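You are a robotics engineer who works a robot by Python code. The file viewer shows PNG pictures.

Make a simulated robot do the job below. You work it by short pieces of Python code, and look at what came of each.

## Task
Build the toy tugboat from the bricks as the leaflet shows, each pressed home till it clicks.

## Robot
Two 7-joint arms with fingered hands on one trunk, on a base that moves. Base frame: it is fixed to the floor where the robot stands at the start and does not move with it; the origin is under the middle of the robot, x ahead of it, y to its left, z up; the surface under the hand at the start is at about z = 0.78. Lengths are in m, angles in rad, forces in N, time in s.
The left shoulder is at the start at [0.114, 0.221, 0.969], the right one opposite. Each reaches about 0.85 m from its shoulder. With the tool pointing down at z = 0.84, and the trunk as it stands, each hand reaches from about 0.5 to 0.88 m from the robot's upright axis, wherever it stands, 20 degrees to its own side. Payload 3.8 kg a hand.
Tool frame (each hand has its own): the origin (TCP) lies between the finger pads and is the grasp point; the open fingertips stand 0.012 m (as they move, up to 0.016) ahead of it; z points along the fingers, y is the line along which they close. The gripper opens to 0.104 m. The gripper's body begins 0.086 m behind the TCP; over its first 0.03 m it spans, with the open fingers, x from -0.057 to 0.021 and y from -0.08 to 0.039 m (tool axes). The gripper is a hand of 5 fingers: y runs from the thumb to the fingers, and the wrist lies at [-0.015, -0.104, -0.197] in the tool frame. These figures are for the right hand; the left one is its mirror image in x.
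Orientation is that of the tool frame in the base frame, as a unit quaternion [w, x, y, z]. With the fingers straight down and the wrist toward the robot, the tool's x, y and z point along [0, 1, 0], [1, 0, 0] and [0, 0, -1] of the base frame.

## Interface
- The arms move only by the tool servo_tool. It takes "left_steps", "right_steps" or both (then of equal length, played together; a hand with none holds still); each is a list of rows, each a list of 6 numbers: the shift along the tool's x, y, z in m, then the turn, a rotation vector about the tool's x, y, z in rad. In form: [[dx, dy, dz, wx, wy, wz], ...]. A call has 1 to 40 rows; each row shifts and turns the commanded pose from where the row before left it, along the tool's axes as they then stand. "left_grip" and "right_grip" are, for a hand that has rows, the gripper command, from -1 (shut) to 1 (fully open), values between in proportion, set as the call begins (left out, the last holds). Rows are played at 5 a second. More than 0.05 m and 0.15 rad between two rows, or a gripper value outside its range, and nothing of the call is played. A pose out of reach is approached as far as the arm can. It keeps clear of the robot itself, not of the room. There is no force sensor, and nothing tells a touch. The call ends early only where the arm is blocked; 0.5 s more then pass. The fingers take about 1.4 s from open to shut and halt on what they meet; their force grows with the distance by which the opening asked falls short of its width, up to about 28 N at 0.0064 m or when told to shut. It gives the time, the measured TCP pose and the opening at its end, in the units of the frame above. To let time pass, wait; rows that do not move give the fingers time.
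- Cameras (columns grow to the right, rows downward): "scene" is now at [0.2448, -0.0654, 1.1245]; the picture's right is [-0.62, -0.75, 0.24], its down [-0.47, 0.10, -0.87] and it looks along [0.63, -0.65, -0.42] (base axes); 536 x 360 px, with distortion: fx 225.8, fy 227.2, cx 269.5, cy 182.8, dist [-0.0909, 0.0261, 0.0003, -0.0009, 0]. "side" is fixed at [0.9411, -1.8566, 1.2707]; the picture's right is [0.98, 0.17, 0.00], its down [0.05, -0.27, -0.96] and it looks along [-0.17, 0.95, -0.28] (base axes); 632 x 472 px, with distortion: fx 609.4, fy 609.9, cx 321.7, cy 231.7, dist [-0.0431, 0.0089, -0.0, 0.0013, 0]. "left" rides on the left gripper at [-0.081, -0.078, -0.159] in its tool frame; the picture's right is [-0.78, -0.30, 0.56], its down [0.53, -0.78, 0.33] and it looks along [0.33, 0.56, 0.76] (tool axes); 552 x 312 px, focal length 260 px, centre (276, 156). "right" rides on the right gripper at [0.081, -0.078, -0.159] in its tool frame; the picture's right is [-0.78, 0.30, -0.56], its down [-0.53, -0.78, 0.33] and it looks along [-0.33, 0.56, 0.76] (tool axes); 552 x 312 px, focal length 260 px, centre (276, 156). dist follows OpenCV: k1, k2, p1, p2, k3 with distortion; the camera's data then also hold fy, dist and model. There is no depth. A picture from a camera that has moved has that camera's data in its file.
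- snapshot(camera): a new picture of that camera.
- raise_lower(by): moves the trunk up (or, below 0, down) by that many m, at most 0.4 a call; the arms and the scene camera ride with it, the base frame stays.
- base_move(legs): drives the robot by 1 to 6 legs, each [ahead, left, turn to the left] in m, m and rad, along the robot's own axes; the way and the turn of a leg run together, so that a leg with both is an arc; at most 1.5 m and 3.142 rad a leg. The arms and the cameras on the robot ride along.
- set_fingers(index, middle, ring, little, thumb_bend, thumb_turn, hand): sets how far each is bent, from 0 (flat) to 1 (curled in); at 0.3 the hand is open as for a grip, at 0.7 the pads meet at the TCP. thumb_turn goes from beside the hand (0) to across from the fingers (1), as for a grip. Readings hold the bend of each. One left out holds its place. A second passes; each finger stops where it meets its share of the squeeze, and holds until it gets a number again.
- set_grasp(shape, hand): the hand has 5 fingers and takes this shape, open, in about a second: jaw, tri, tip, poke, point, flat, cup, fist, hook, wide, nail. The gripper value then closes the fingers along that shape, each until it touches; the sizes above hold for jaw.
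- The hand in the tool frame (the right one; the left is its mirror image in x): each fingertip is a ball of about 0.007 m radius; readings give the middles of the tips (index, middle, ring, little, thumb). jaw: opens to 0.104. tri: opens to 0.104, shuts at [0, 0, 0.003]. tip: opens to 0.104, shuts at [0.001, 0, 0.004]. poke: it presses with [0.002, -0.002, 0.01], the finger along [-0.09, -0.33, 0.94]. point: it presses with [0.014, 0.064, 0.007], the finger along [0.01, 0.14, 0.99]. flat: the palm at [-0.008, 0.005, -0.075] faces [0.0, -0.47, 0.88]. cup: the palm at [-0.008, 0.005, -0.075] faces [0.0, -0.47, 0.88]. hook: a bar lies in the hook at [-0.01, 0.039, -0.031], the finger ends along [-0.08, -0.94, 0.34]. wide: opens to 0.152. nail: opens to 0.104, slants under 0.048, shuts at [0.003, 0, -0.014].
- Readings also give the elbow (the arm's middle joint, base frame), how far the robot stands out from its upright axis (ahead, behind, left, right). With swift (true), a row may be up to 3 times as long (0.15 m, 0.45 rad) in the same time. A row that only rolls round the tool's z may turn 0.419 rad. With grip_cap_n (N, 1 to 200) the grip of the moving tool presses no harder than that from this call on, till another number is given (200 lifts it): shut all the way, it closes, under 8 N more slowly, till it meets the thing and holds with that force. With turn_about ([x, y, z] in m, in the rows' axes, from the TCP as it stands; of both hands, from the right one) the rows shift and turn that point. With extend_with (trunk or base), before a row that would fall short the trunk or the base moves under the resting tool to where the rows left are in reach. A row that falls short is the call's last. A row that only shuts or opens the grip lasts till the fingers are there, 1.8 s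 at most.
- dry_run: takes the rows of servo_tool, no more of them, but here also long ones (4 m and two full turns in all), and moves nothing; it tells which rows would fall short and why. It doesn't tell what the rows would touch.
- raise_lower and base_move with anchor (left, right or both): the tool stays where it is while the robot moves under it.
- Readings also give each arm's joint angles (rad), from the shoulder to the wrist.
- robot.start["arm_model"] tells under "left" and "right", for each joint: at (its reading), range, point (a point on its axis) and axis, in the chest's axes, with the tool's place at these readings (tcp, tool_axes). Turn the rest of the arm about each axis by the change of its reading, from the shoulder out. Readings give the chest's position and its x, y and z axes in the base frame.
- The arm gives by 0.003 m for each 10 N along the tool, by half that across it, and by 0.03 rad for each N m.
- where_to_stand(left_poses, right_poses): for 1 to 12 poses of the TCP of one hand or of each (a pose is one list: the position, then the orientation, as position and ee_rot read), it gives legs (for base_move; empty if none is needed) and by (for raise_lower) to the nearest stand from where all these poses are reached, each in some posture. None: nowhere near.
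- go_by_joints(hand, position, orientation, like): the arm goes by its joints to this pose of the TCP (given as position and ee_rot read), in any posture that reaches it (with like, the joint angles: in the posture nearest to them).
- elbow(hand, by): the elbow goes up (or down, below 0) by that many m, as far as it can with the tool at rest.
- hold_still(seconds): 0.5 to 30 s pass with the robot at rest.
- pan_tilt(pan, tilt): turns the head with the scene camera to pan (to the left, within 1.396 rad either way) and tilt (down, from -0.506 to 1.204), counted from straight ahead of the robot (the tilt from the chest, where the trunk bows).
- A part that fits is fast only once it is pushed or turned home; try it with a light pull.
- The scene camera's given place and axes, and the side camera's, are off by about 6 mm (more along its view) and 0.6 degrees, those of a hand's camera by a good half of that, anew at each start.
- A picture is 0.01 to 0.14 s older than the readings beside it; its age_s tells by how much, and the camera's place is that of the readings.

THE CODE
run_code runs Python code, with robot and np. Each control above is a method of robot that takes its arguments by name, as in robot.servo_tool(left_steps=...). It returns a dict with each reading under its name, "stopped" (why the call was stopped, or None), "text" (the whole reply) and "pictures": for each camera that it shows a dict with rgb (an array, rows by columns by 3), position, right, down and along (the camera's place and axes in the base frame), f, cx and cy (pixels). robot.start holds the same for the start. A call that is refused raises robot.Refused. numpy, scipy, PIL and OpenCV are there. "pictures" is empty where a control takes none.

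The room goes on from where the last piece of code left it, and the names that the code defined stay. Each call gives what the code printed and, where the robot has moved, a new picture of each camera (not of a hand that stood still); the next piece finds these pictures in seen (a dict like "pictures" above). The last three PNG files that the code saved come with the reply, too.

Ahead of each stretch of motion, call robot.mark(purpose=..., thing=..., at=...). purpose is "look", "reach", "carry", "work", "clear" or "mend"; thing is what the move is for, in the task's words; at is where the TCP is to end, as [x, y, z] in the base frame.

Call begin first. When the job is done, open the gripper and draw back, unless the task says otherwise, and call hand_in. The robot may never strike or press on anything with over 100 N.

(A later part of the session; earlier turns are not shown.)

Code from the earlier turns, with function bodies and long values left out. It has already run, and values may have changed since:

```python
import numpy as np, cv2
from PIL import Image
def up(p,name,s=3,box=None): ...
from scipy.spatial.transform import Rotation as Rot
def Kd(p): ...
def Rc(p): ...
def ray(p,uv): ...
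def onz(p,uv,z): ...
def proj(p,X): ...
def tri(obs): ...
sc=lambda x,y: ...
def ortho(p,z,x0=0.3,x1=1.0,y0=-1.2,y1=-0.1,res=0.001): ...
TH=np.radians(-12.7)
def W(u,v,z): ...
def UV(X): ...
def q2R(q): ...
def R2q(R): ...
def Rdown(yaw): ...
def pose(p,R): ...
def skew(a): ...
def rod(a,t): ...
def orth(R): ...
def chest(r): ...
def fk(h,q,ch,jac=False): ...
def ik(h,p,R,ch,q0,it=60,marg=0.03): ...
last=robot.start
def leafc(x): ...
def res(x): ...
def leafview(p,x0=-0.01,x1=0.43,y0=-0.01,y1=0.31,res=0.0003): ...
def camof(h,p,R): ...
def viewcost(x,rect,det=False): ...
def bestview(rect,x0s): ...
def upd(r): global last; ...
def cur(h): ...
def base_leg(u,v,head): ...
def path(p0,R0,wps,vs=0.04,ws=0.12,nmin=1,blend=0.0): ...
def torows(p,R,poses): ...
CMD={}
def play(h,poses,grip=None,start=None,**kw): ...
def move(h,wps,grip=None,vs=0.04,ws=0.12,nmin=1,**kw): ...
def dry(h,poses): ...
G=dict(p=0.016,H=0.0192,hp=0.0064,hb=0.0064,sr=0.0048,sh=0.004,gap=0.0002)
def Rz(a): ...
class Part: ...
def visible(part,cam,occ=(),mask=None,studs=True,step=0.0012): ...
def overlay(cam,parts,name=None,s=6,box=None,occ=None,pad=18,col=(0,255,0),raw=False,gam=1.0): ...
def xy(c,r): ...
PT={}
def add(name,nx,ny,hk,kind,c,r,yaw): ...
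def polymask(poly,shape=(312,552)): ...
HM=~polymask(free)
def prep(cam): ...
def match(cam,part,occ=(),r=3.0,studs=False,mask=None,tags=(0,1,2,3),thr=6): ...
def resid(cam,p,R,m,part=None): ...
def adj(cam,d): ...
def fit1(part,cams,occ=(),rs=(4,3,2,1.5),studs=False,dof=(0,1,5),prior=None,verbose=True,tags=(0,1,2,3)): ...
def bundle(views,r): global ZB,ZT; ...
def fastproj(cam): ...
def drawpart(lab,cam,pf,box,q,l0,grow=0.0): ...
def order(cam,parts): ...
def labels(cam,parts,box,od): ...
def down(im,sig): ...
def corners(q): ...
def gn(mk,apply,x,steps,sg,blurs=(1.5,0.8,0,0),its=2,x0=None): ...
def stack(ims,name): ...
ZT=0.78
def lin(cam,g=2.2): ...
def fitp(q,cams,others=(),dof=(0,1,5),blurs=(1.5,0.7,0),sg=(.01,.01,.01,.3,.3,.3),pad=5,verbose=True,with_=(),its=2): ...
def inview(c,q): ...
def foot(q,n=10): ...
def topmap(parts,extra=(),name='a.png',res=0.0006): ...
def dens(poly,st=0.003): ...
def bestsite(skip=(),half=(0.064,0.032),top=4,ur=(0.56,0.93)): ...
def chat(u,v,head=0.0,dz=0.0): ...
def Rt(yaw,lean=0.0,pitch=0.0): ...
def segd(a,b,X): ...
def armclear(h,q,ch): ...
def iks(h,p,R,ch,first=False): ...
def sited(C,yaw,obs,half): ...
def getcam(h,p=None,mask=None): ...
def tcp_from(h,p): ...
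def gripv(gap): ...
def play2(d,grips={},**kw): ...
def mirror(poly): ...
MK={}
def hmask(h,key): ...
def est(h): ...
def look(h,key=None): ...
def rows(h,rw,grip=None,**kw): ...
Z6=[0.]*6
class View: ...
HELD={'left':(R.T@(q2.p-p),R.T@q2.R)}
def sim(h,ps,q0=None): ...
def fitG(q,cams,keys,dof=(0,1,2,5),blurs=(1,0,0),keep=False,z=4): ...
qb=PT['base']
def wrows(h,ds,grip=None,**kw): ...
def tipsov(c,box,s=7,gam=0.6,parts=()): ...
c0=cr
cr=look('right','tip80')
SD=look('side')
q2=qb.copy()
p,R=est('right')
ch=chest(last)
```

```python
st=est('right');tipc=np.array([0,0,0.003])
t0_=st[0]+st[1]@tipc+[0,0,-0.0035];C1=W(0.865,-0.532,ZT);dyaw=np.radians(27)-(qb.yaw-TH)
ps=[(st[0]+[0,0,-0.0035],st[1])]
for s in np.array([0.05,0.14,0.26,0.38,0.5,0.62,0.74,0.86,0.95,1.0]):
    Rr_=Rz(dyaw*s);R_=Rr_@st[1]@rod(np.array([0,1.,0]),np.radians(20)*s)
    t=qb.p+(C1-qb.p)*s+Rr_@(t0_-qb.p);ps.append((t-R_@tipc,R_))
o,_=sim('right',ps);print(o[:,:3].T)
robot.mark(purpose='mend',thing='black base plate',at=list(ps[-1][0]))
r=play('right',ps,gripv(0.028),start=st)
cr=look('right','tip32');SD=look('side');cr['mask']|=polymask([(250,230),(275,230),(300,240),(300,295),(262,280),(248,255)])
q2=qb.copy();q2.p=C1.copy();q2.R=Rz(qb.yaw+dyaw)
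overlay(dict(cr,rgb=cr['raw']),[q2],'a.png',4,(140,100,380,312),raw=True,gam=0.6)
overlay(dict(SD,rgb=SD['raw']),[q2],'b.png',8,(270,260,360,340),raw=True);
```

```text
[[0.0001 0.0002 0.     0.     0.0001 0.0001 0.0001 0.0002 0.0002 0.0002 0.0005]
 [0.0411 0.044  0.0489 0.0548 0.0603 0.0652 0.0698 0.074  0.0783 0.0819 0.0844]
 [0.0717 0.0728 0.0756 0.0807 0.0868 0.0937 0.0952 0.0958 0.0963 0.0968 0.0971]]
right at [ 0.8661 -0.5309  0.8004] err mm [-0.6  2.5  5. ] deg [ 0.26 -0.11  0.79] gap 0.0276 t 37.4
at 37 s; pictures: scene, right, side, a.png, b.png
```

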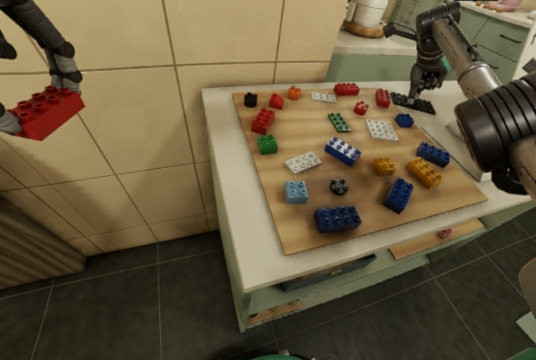

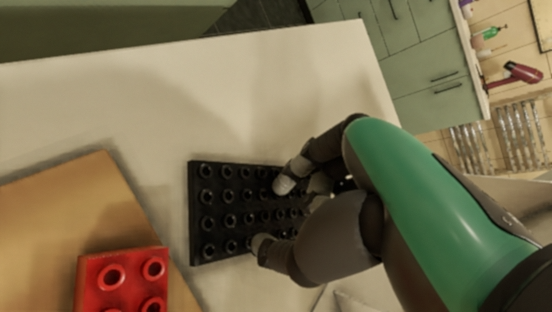

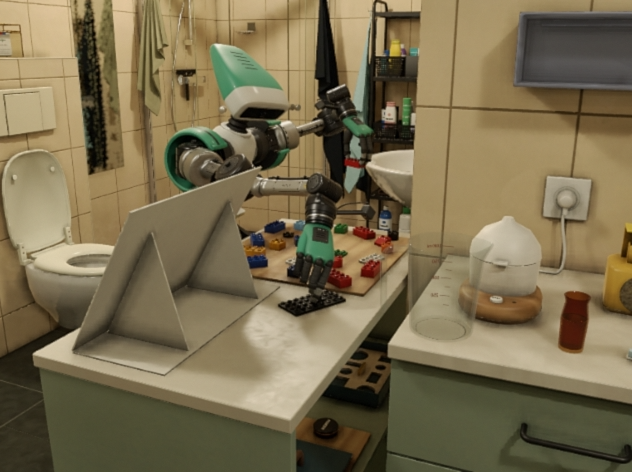

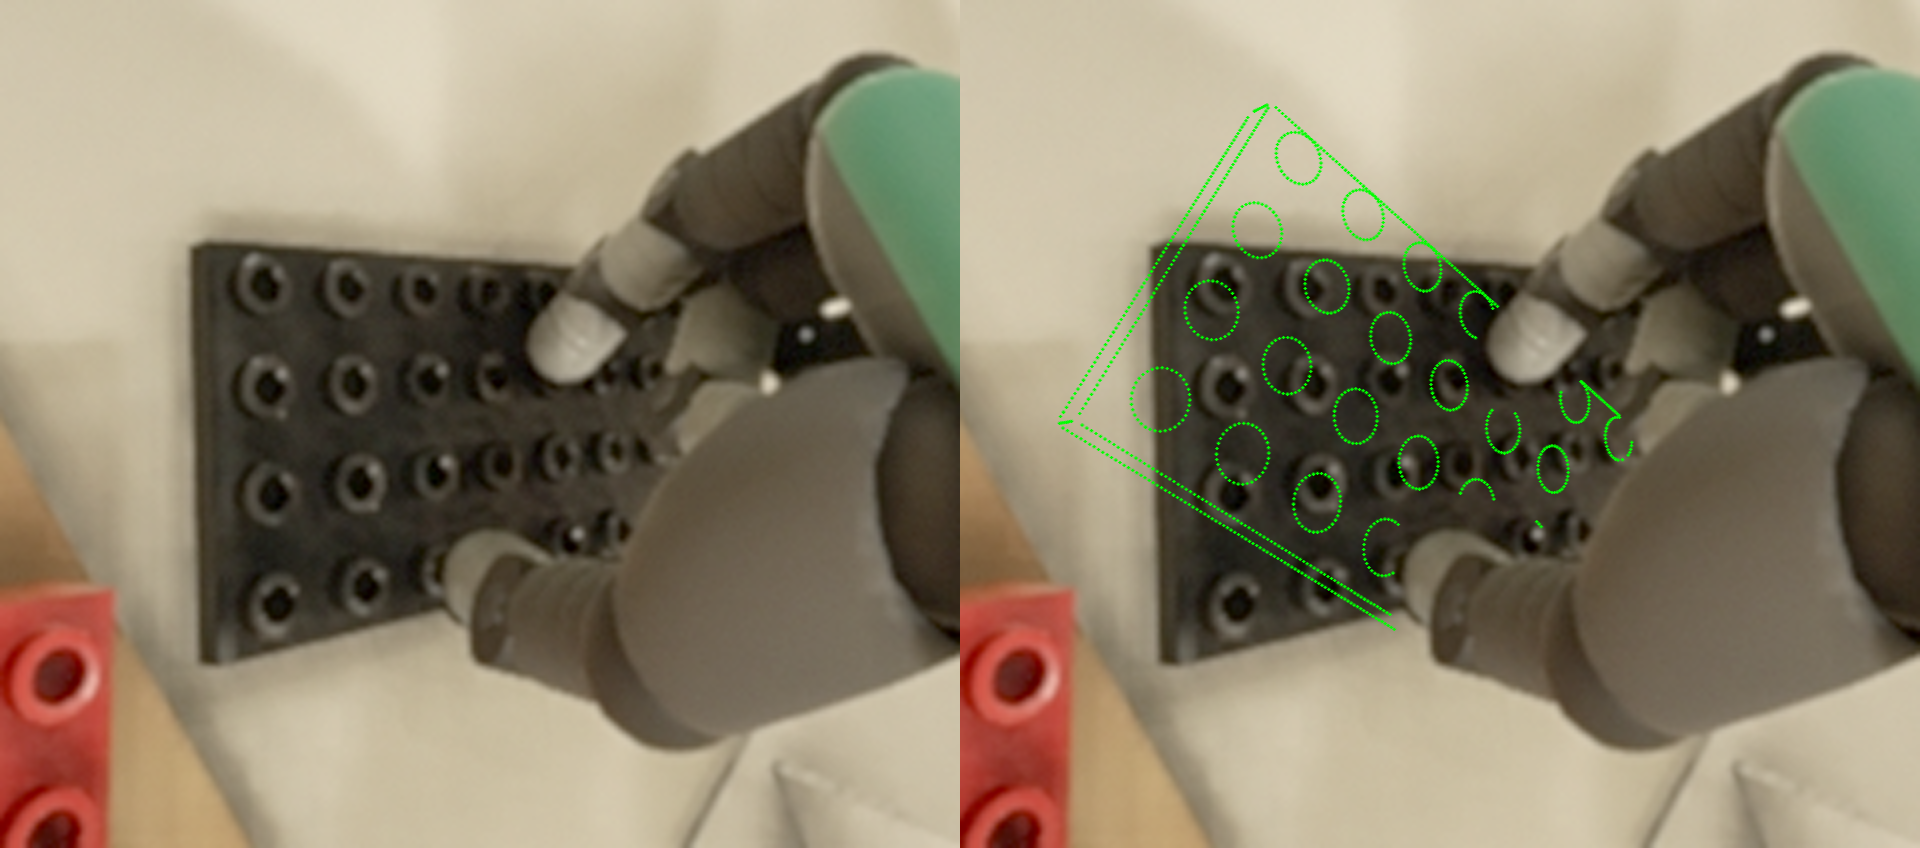

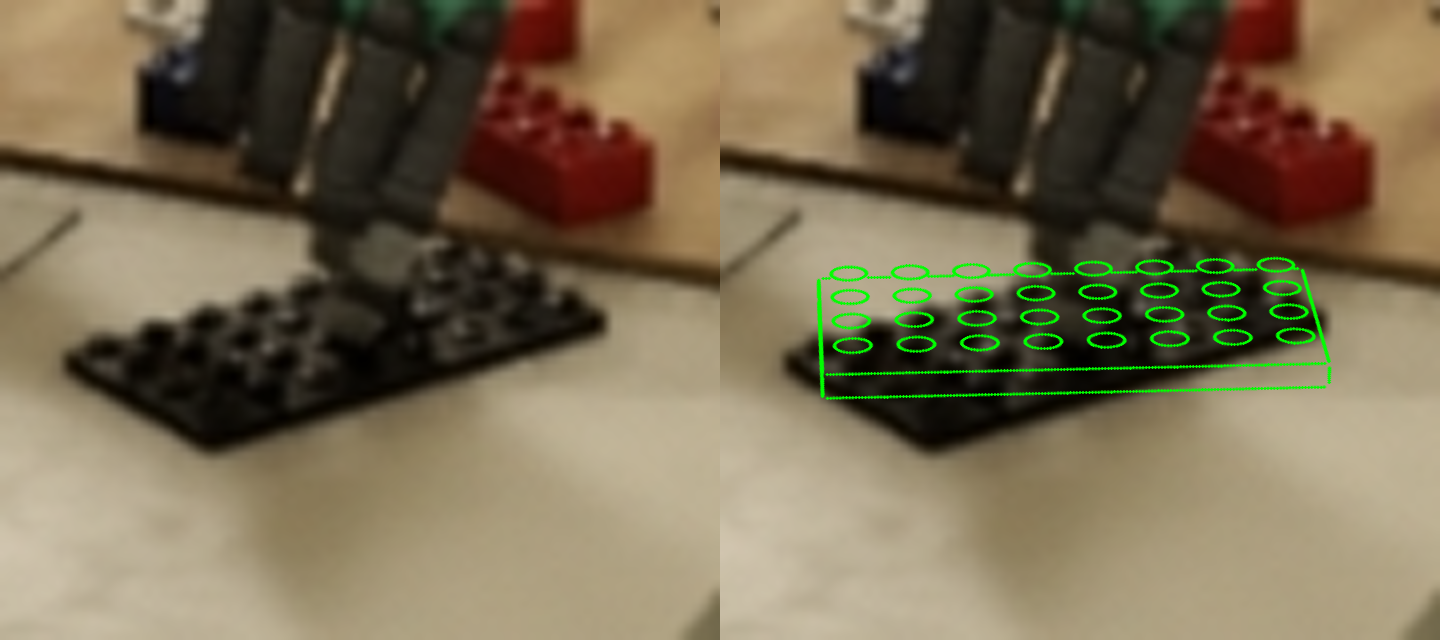

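```python
cr['mask']=hmask('right','tip32')|polymask([(250,230),(275,230),(300,240),(300,295),(262,280),(248,255)])
q2=qb.copy();q2.p=W(0.865,-0.54,ZT);q2.R=Rz(TH+np.radians(57));fitp(q2,[cr,SD],blurs=(3,2,1),dof=(0,1,5));fitp(q2,[cr],blurs=(1,0),dof=(0,1,5))
qb.p=q2.p.copy();qb.R=q2.R.copy();st=est('right')
print(UV(st[0]),'tips vs plate',[(q2.R.T@(st[0]+st[1]@t-q2.p)*1e3).round(1) for t in cr['tips'][[0,4]]])
overlay(dict(cr,rgb=cr['raw']),[q2],'a.png',4,(140,100,380,312),gam=0.6)
yp=np.degrees(qb.yaw-TH);print(yp)
```

```text
base uv [ 0.8648 -0.5411  0.78  ] yaw 60.63 | moved mm [-0.19 -1.1   0.  ] deg [0.   0.   3.63] | sd [0.04 0.04 0.06] cost [0.09, 0.6]
base uv [ 0.865 -0.541  0.78 ] yaw 60.68 | moved mm [0.15 0.09 0.  ] deg [0.   0.   0.06] | sd [0.01 0.01 0.02] cost [0.1]
[ 0.8652 -0.5323  0.799 ] tips vs plate [array([ -5.6, -15. ,  14.5]), array([19.2, 24.9, 14.7])]
60.68180240848942
at 37 s; pictures: a.png
```

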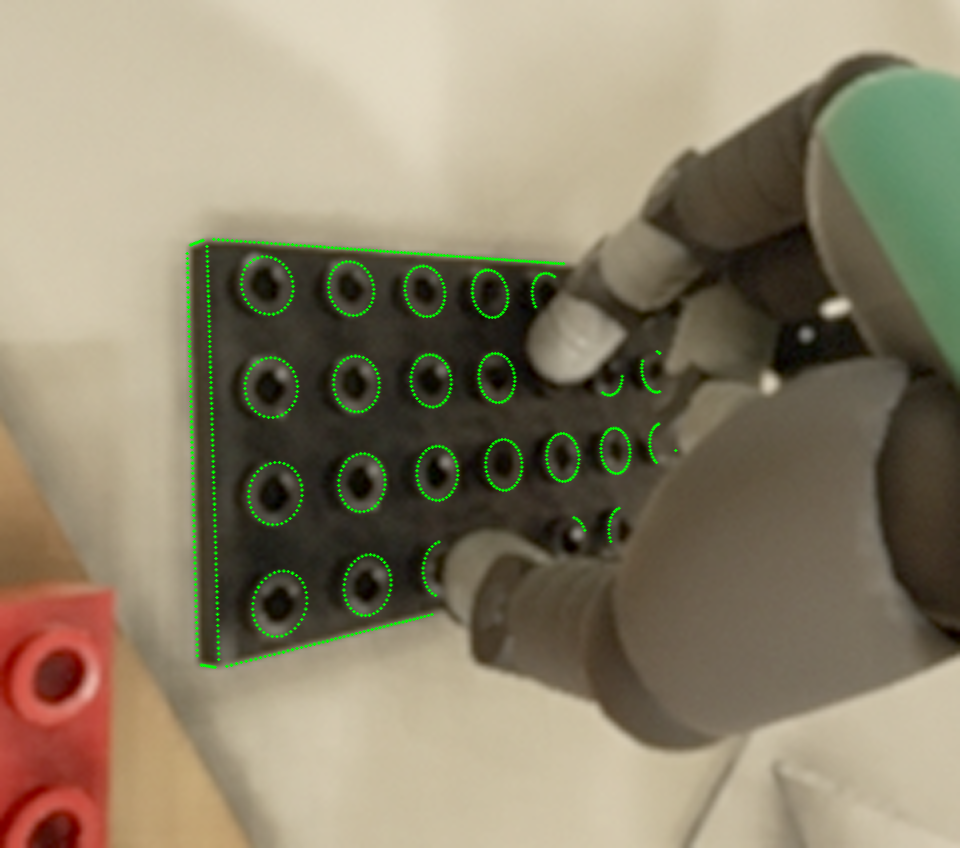

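```python
st=CMD['right'];Ra=Rt(-62,-6);pc=qb.p+[0,0,0.0125]
ps=[(st[0]+[0,0,0.006],st[1]),(st[0]+[0,0,0.012],st[1])]+path(st[0]+[0,0,0.012],st[1],[(pc+[0,0,0.015],Ra)],nmin=3)+path(pc+[0,0,0.015],Ra,[(pc,Ra)],vs=0.007,nmin=3)
r=play('right',ps,gripv(0.090),start=st)
p2=W(0.865,-0.533,ZT+0.0125)
ps=path(pc,Ra,[(p2,Rt(-84,10))],ws=0.07);print(sim('right',ps)[0][:,:3].T)
r=play('right',ps,gripv(0.068),start=(pc,Ra))
cr=look('right','tip80');SD=look('side');cr['mask']|=polymask([(240,250),(300,240),(300,311),(240,311)])|polymask([(272,150),(300,150),(310,185),(275,185)])
q2=qb.copy();q2.p=W(0.865,-0.533,ZT);q2.R=Rz(TH+np.radians(29));fitp(q2,[cr,SD],blurs=(3,2,1),dof=(0,1,5));fitp(q2,[cr],blurs=(1,0),dof=(0,1,5))
overlay(dict(cr,rgb=cr['raw']),[q2],'a.png',4,(140,100,380,312),gam=0.6);
```

```text
right at [ 0.866  -0.5385  0.7957] err mm [1.  2.5 3.2] deg [0.22 0.1  0.23] gap 0.0873 t 40.4
[[0.0001 0.     0.     0.     0.     0.     0.     0.0002 0.0001]
 [0.0484 0.0477 0.0469 0.0465 0.0463 0.0463 0.0463 0.0464 0.0466]
 [0.0716 0.0707 0.0697 0.0692 0.0695 0.0704 0.0715 0.0719 0.0693]]
right at [ 0.8651 -0.5309  0.7961] err mm [0.1 2.1 3.6] deg [ 0.22 -0.07  0.39] gap 0.0605 t 42.7
base uv [ 0.8664 -0.5284  0.78  ] yaw 34.47 | moved mm [1.37 4.59 0.  ] deg [0.   0.   5.47] | sd [0.09 0.09 0.18] cost [0.28, 0.85]
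base uv [ 0.8664 -0.5276  0.78  ] yaw 36.86 | moved mm [0.02 0.79 0.  ] deg [0.   0.   2.39] | sd [0.03 0.03 0.08] cost [0.26]
at 43 s; pictures: scene, right, side, a.png
```

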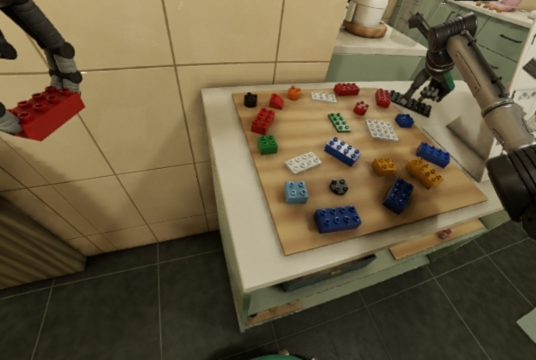

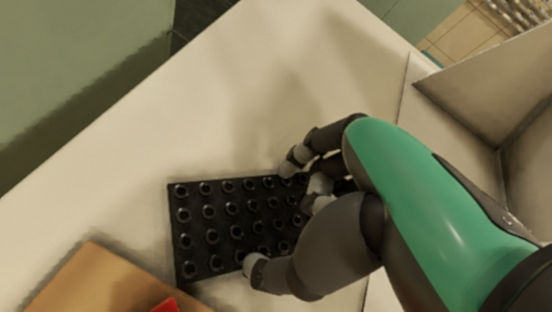

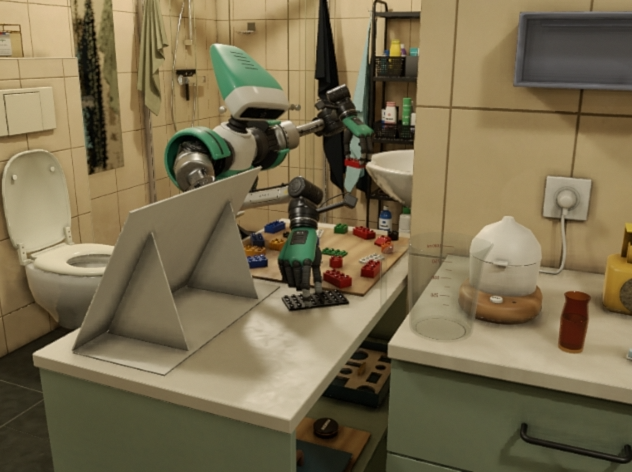

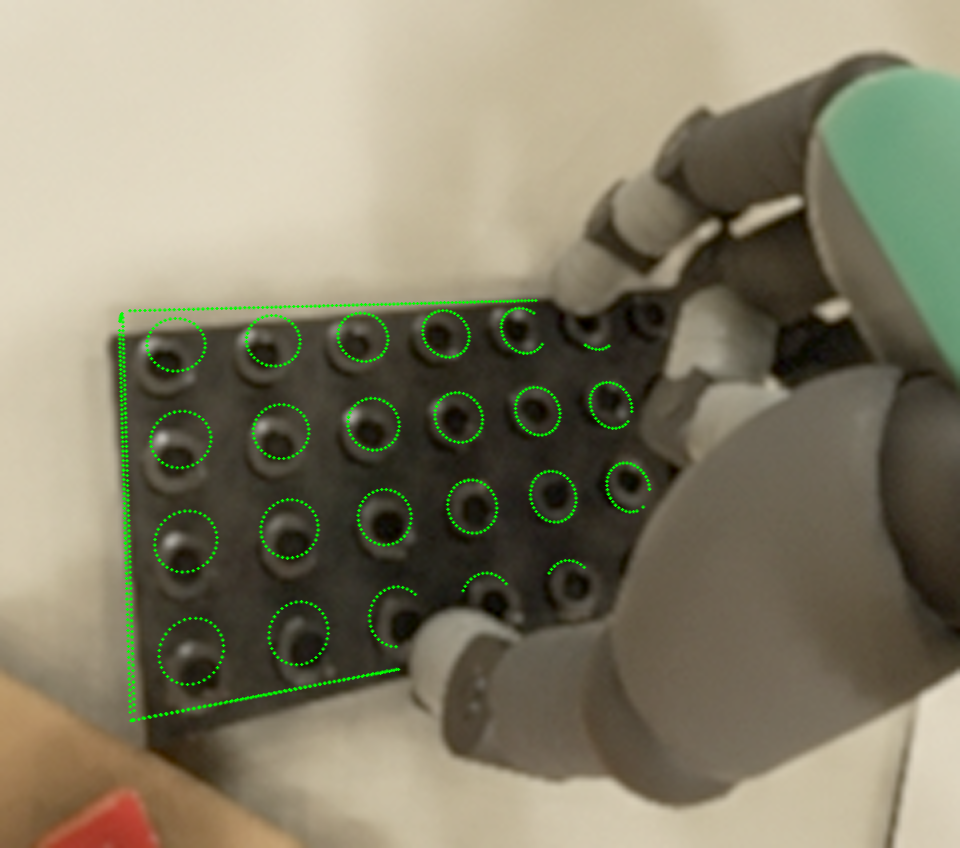

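```python
fitp(q2,[cr],blurs=(2,1,0.5,0,0),dof=(0,1,5),its=3)
overlay(dict(cr,rgb=cr['raw']),[q2],'a.png',4,(140,100,380,312),gam=0.6)
qb.p=q2.p.copy();qb.R=q2.R.copy();print(UV(corners(qb)[[0,2,4,6]]))
ch=chest(last);R_=Rt(np.degrees(qb.yaw-TH)-90)
for sgn in(-1,1):
  for dz in(0.022,0.06):
    q_,e=ik('right',qb.p+sgn*0.016*R_[:,1]+[0,0,dz],R_,ch,last['right_joint angles']);cl_,pts=armclear('right',q_,ch);print(sgn,dz,e,cl_,UV(pts[[3,5]]).ravel())
print(UV(est('right')[0]),UV(last['right_elbow']),armclear('right',np.array(last['right_joint angles']),ch)[0])
```

```text
base uv [ 0.8667 -0.5272  0.78  ] yaw 40.30 | moved mm [0.28 0.39 0.  ] deg [0.   0.   3.44] | sd [0.01 0.02 0.03] cost [0.13]
[[ 0.8386 -0.5927  0.78  ]
 [ 0.7974 -0.5442  0.78  ]
 [ 0.9359 -0.5102  0.78  ]
 [ 0.8948 -0.4617  0.78  ]]
-1 0.022 7.801815062060302e-05 0.025441021948202795 [ 0.4696 -0.3591  0.9194  0.7773 -0.445   0.9992]
-1 0.06 0.00012894473567248596 0.017916423427467756 [ 0.4775 -0.3561  0.9338  0.7772 -0.445   1.0372]
1 0.022 4.34450430184138e-05 0.021054312207196432 [ 0.504  -0.3347  0.9373  0.798  -0.4695  0.9992]
1 0.06 7.635651491719157e-05 0.015537169975096278 [ 0.5107 -0.3303  0.9562  0.798  -0.4694  1.0372]
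[ 0.8641 -0.5312  0.7954] [ 0.4967 -0.3398  0.9207] 0.04676144582819482
at 43 s; pictures: a.png
```

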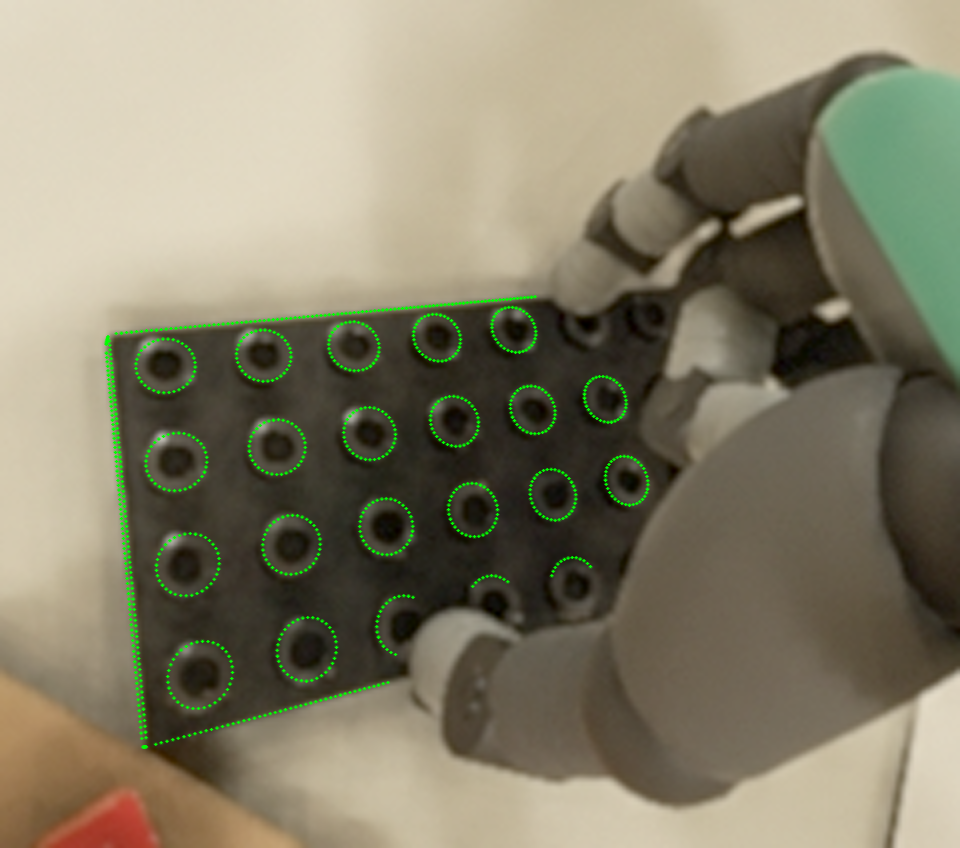

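```python
q=PT['redC'];st=est('right');Rg=Rt(np.degrees(q.yaw-TH)-90);pg=q.p+[0,0,0.0175]
ps=path(*st,[(st[0]+[0,0,0.03],st[1]),(W(0.895,-0.45,0.85),Rt(-50,3)),(pg+[0,0,0.035],Rg)])
print(sim('right',ps)[0][:,:3].T)
robot.mark(purpose='reach',thing='red 2x4 brick',at=list(pg))
r=play('right',ps,gripv(0.085),start=st,grip_cap_n=200)
r=upd(robot.set_grasp(shape='tri',hand='right'));print(r['right_fingertips'],r['right_finger_gap'])
cr=look('right');cr['mask']=HM|hmask('right',77)
q2=q.copy();fitp(q2,cr,blurs=(1.5,0.7,0));print(UV(est('right')[0]))
Image.fromarray(tipsov(cr,(140,90,380,312),4,gam=0.8,parts=[q2])).save('a.png')
```

```text
[[0.     0.     0.     0.     0.     0.     0.     0.     0.     0.     0.     0.     0.     0.     0.0001]
 [0.0443 0.041  0.043  0.0512 0.0623 0.0727 0.079  0.0829 0.0866 0.0902 0.0938 0.0974 0.1012 0.1044 0.1059]
 [0.0635 0.054  0.0509 0.0559 0.0661 0.0769 0.0832 0.0871 0.0917 0.0971 0.1035 0.111  0.1199 0.1274 0.1312]]
right at [ 0.9265 -0.3354  0.8401] err mm [1.  0.2 0.6] deg [-0.16 -0.02  0.14] gap 0.0881 t 46.3
[[0.009, 0.0578, 0.003], [-0.0086, 0.0558, 0.0036], [-0.0247, -0.0069, -0.0553], [-0.0351, -0.008, -0.0614], [-0.0005, -0.0586, 0.0008]] 0.0939
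redC uv [ 0.925  -0.3383  0.787 ] yaw 91.24 | moved mm [-0.55 -2.7   0.  ] deg [0.   0.   0.77] | sd [0.02 0.02 0.06] cost [0.42]
[ 0.9255 -0.3373  0.839 ]
at 48 s; pictures: scene, right, side, a.png
```

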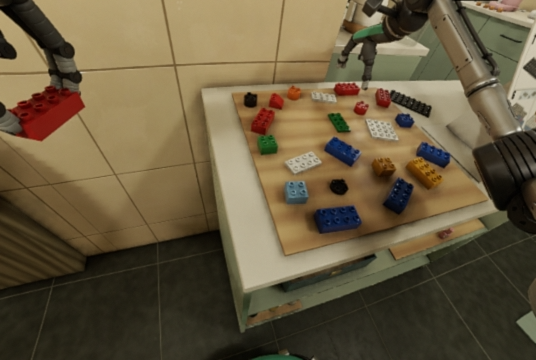

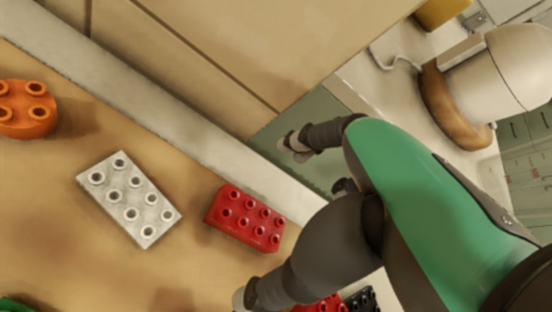

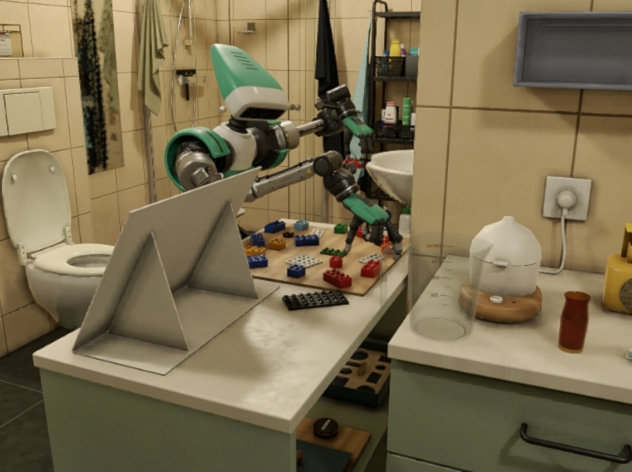

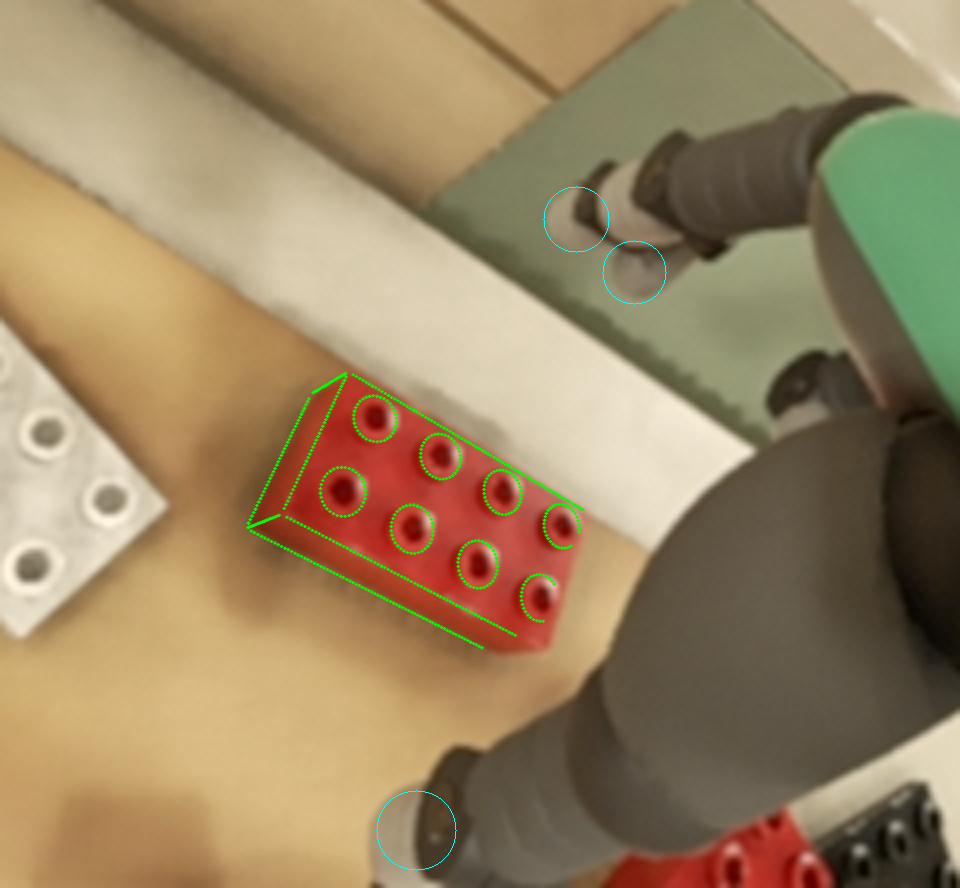

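```python
q.p,q.R=q2.p.copy(),q2.R.copy()
st=est('right');Rg=Rt(np.degrees(q.yaw-TH)-90);pg=q.p+[0,0,0.0172]
r=play('right',path(*st,[(pg,Rg)],vs=0.012,nmin=5),gripv(0.046),start=st)
c0=look('right')
rows('right',[Z6],-1)
cr=look('right');print(last['right_fingertips'],UV(est('right')[0]))
Image.fromarray(np.hstack([tipsov(c0,(200,120,360,300),6,gam=0.8),tipsov(cr,(200,120,360,300),6,gam=0.8)])).save('a.png')
```

```text
right at [ 0.9247 -0.3363  0.8042] err mm [-0.3  2.   0. ] deg [ 0.34 -0.12 -0.31] gap 0.0429 t 51.2
right at [ 0.9264 -0.336   0.8082] gap 0.0148 t 52.6
[[0.0086, 0.016, 0.0049], [-0.0086, 0.0164, 0.0047], [-0.0255, -0.0071, -0.0545], [-0.036, -0.0076, -0.0611], [-0.0001, -0.0234, 0.0041]] [ 0.9248 -0.3361  0.8079]
at 53 s; pictures: scene, right, side, a.png
```

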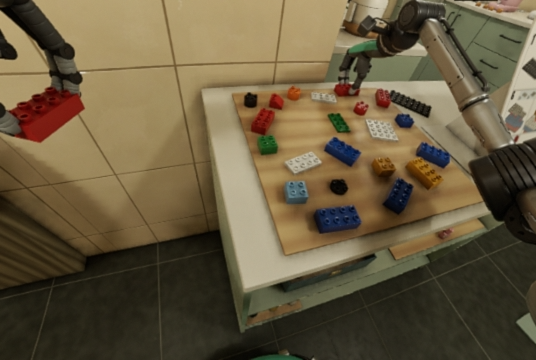

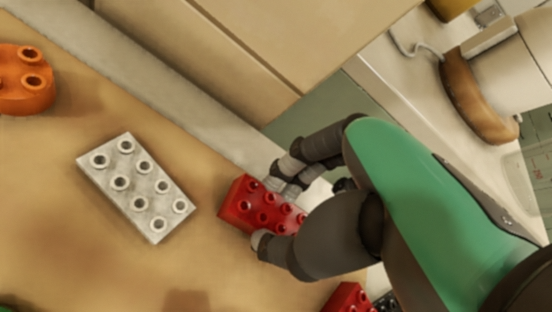

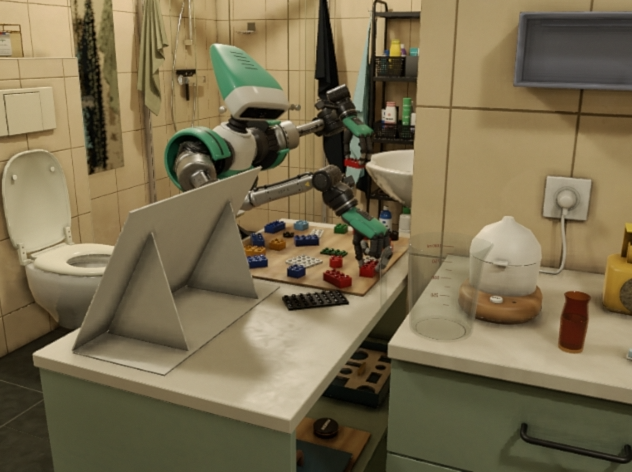

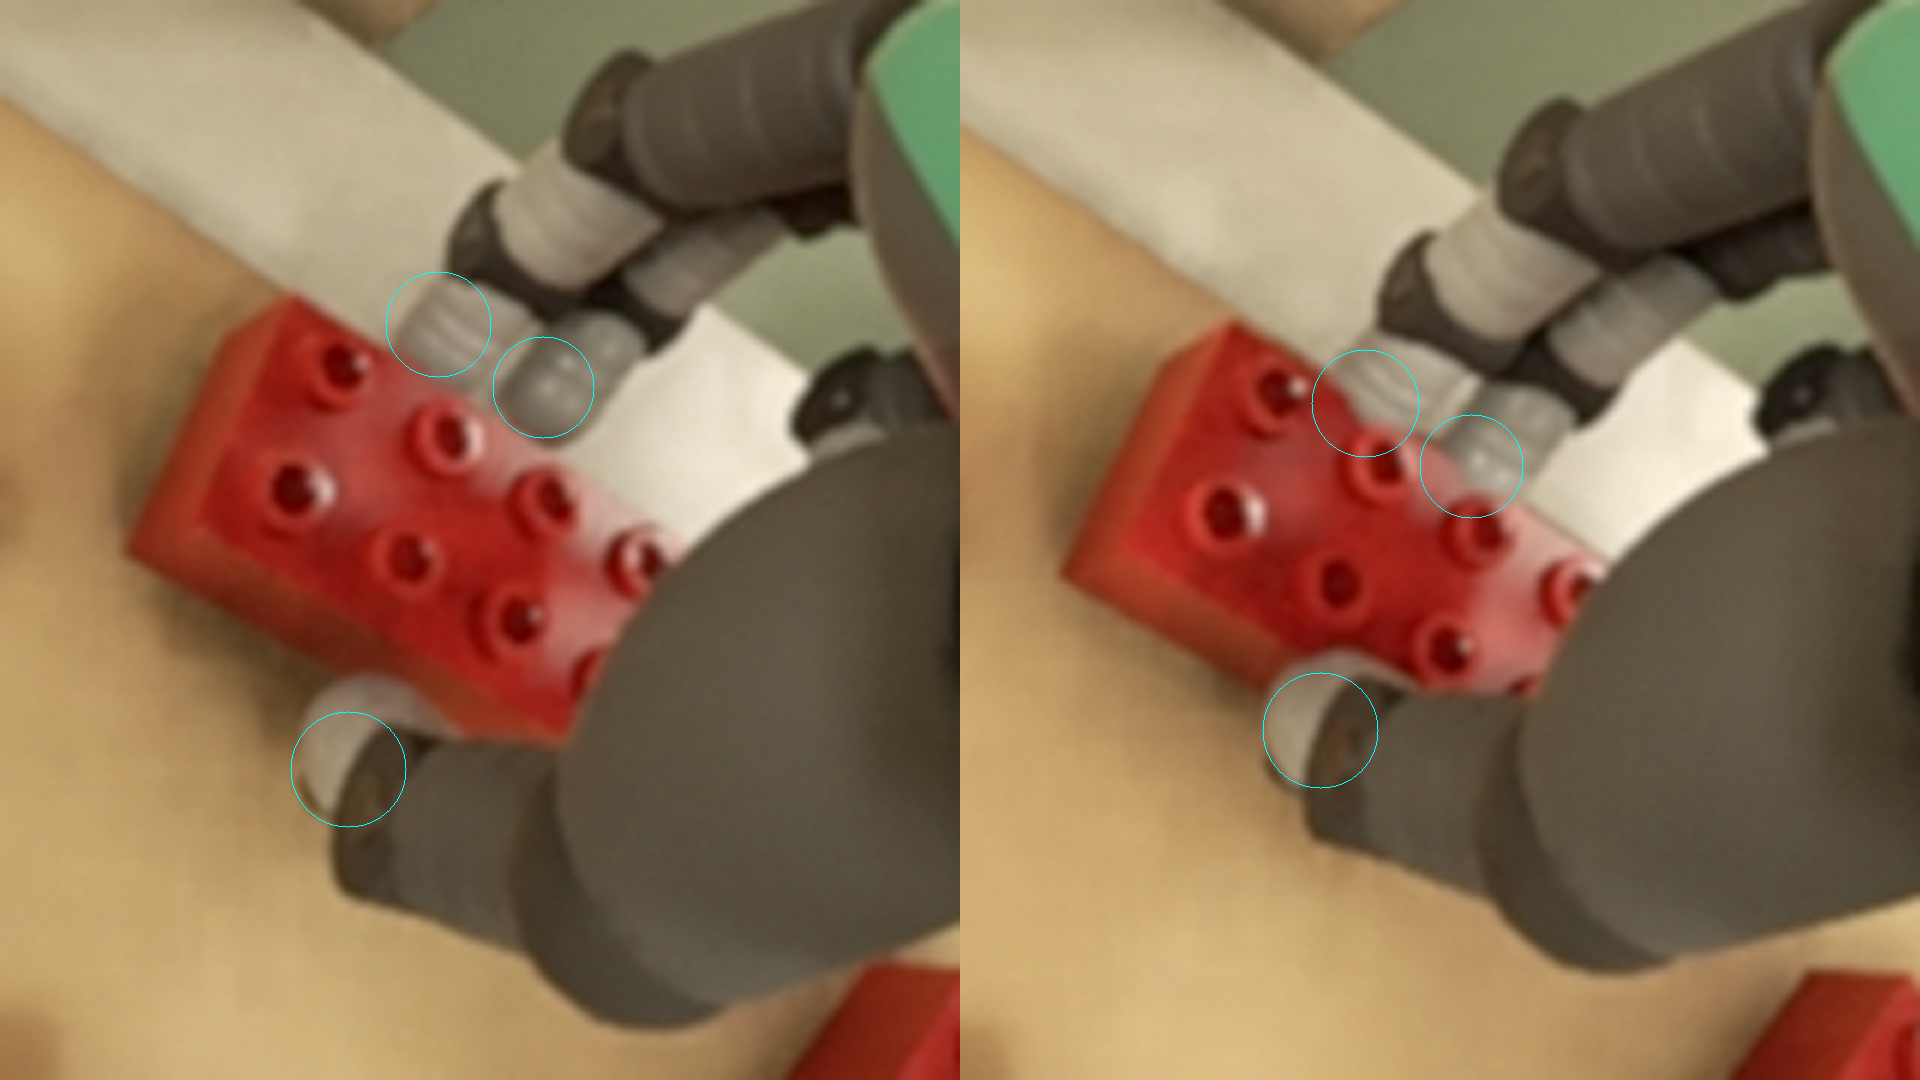

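```python
MK[32]=mirror([(551,240),(440,150),(365,108),(340,116),(302,133),(291,137),(286,150),(273,157),(268,168),(267,175),(261,182),(266,192),(277,194),(282,201),(293,206),(304,195),(313,187),(324,172),(338,166),(330,180),(331,192),(313,203),(300,222),(293,234),(277,232),(265,226),(254,229),(248,240),(249,251),(257,262),(286,272),(306,285),(360,270),(400,311),(551,311)])
cr['mask']=hmask('right',32)
q2=q.copy();fitp(q2,c0|{'mask':hmask('right',32)|polymask([(245,230),(300,230),(300,300),(245,300)])|polymask([(262,165),(300,150),(310,195),(285,198)])},blurs=(1,0))
q2=q.copy();vs=fitp(q2,cr,blurs=(1.5,0.7,0));q3=q2.copy();fitp(q3,cr,blurs=(0,0),dof=(0,1,3,4,5),sg=(.01,.01,.01,.05,.05,.1))
p,R=est('right');HELD['right']=(R.T@(q2.p-p),R.T@q2.R);print(HELD['right'])
def tool_for(h,pp,RR):
    """tool pose that puts the held part at (pp,RR)"""
    R=RR@HELD[h][1].T;return pp-R@HELD[h][0],R
def symR(RR,want,n=2):
    c=[RR@Rz(2*np.pi*k/n) for k in range(n)];return min(c,key=lambda A:Rot.from_matrix(A@want.T).magnitude())
Rw=Rt(-50)@HELD['right'][1];RT=symR(qb.R,Rw)
side=-np.sign(qb.R[:,1]@Rt(-50)[:,1]);tp=qb.p+qb.R@[0,side*0.016,G['hb']];print(side,UV(tp))
ph,Rh=tool_for('right',tp+[0,0,0.0044+0.008],RT)
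st=(p+[0,0,-0.0037],R)
ps=path(*st,[(p+[0,0,0.032],R),(W(0.895,-0.44,0.853),Rt(-32)),(ph+[0,0,0.016],Rh),(ph,Rh)],vs=0.03)
print(sim('right',ps)[0][:,:3].T)
robot.mark(purpose='carry',thing='red 2x4 brick',at=list(ph))
r=play('right',ps,start=st)
print(armclear('right',np.array(r['right_joint angles']),chest(r))[0])
cr=look('right',32)
def held(h,q):
    p,R=est(h);q=q.copy();q.p=p+R@HELD[h][0];q.R=R@HELD[h][1];return q
qh=held('right',q)
overlay(dict(cr,rgb=cr['raw']),[qb,qh],'a.png',5,(150,120,340,305),raw=True,gam=0.6);
```

```text
redC uv [ 0.9263 -0.3387  0.787 ] yaw 90.98 | moved mm [ 1.37 -0.34  0.  ] deg [ 0.    0.   -0.26] | sd [0.03 0.03 0.08] cost [0.38]
redC uv [ 0.9243 -0.3382  0.787 ] yaw 90.14 | moved mm [-0.67  0.17  0.  ] deg [ 0.   0.  -1.1] | sd [0.05 0.05 0.12] cost [0.53]
redC uv [ 0.9248 -0.3396  0.787 ] yaw 88.65 | moved mm [ 0.46 -1.49  0.  ] deg [-2.82 -1.45 -1.46] | sd [0.1  0.13 0.29 0.28 0.19] cost [0.51]
(array([-0.0021, -0.0007,  0.0209]), array([[ 0.9999,  0.0156,  0.0056],
       [ 0.0156, -0.9999,  0.0064],
       [ 0.0057, -0.0063, -1.    ]]))
1.0 [ 0.8563 -0.515   0.7864]
[[0.0001 0.     0.     0.     0.     0.     0.     0.     0.     0.     0.0002]
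 [0.1013 0.1033 0.1044 0.098  0.0869 0.0738 0.0614 0.0365 0.017  0.0192 0.023 ]
 [0.1309 0.1286 0.1249 0.1129 0.0961 0.0788 0.0634 0.0374 0.0188 0.0233 0.028 ]]
right at [ 0.8596 -0.5152  0.82  ] err mm [ 1.4 -1.1  0.3] deg [-0.4   0.12  0.35] gap 0.0116 t 55.2
0.023730518533030917
at 55 s; pictures: scene, right, side, a.png
```

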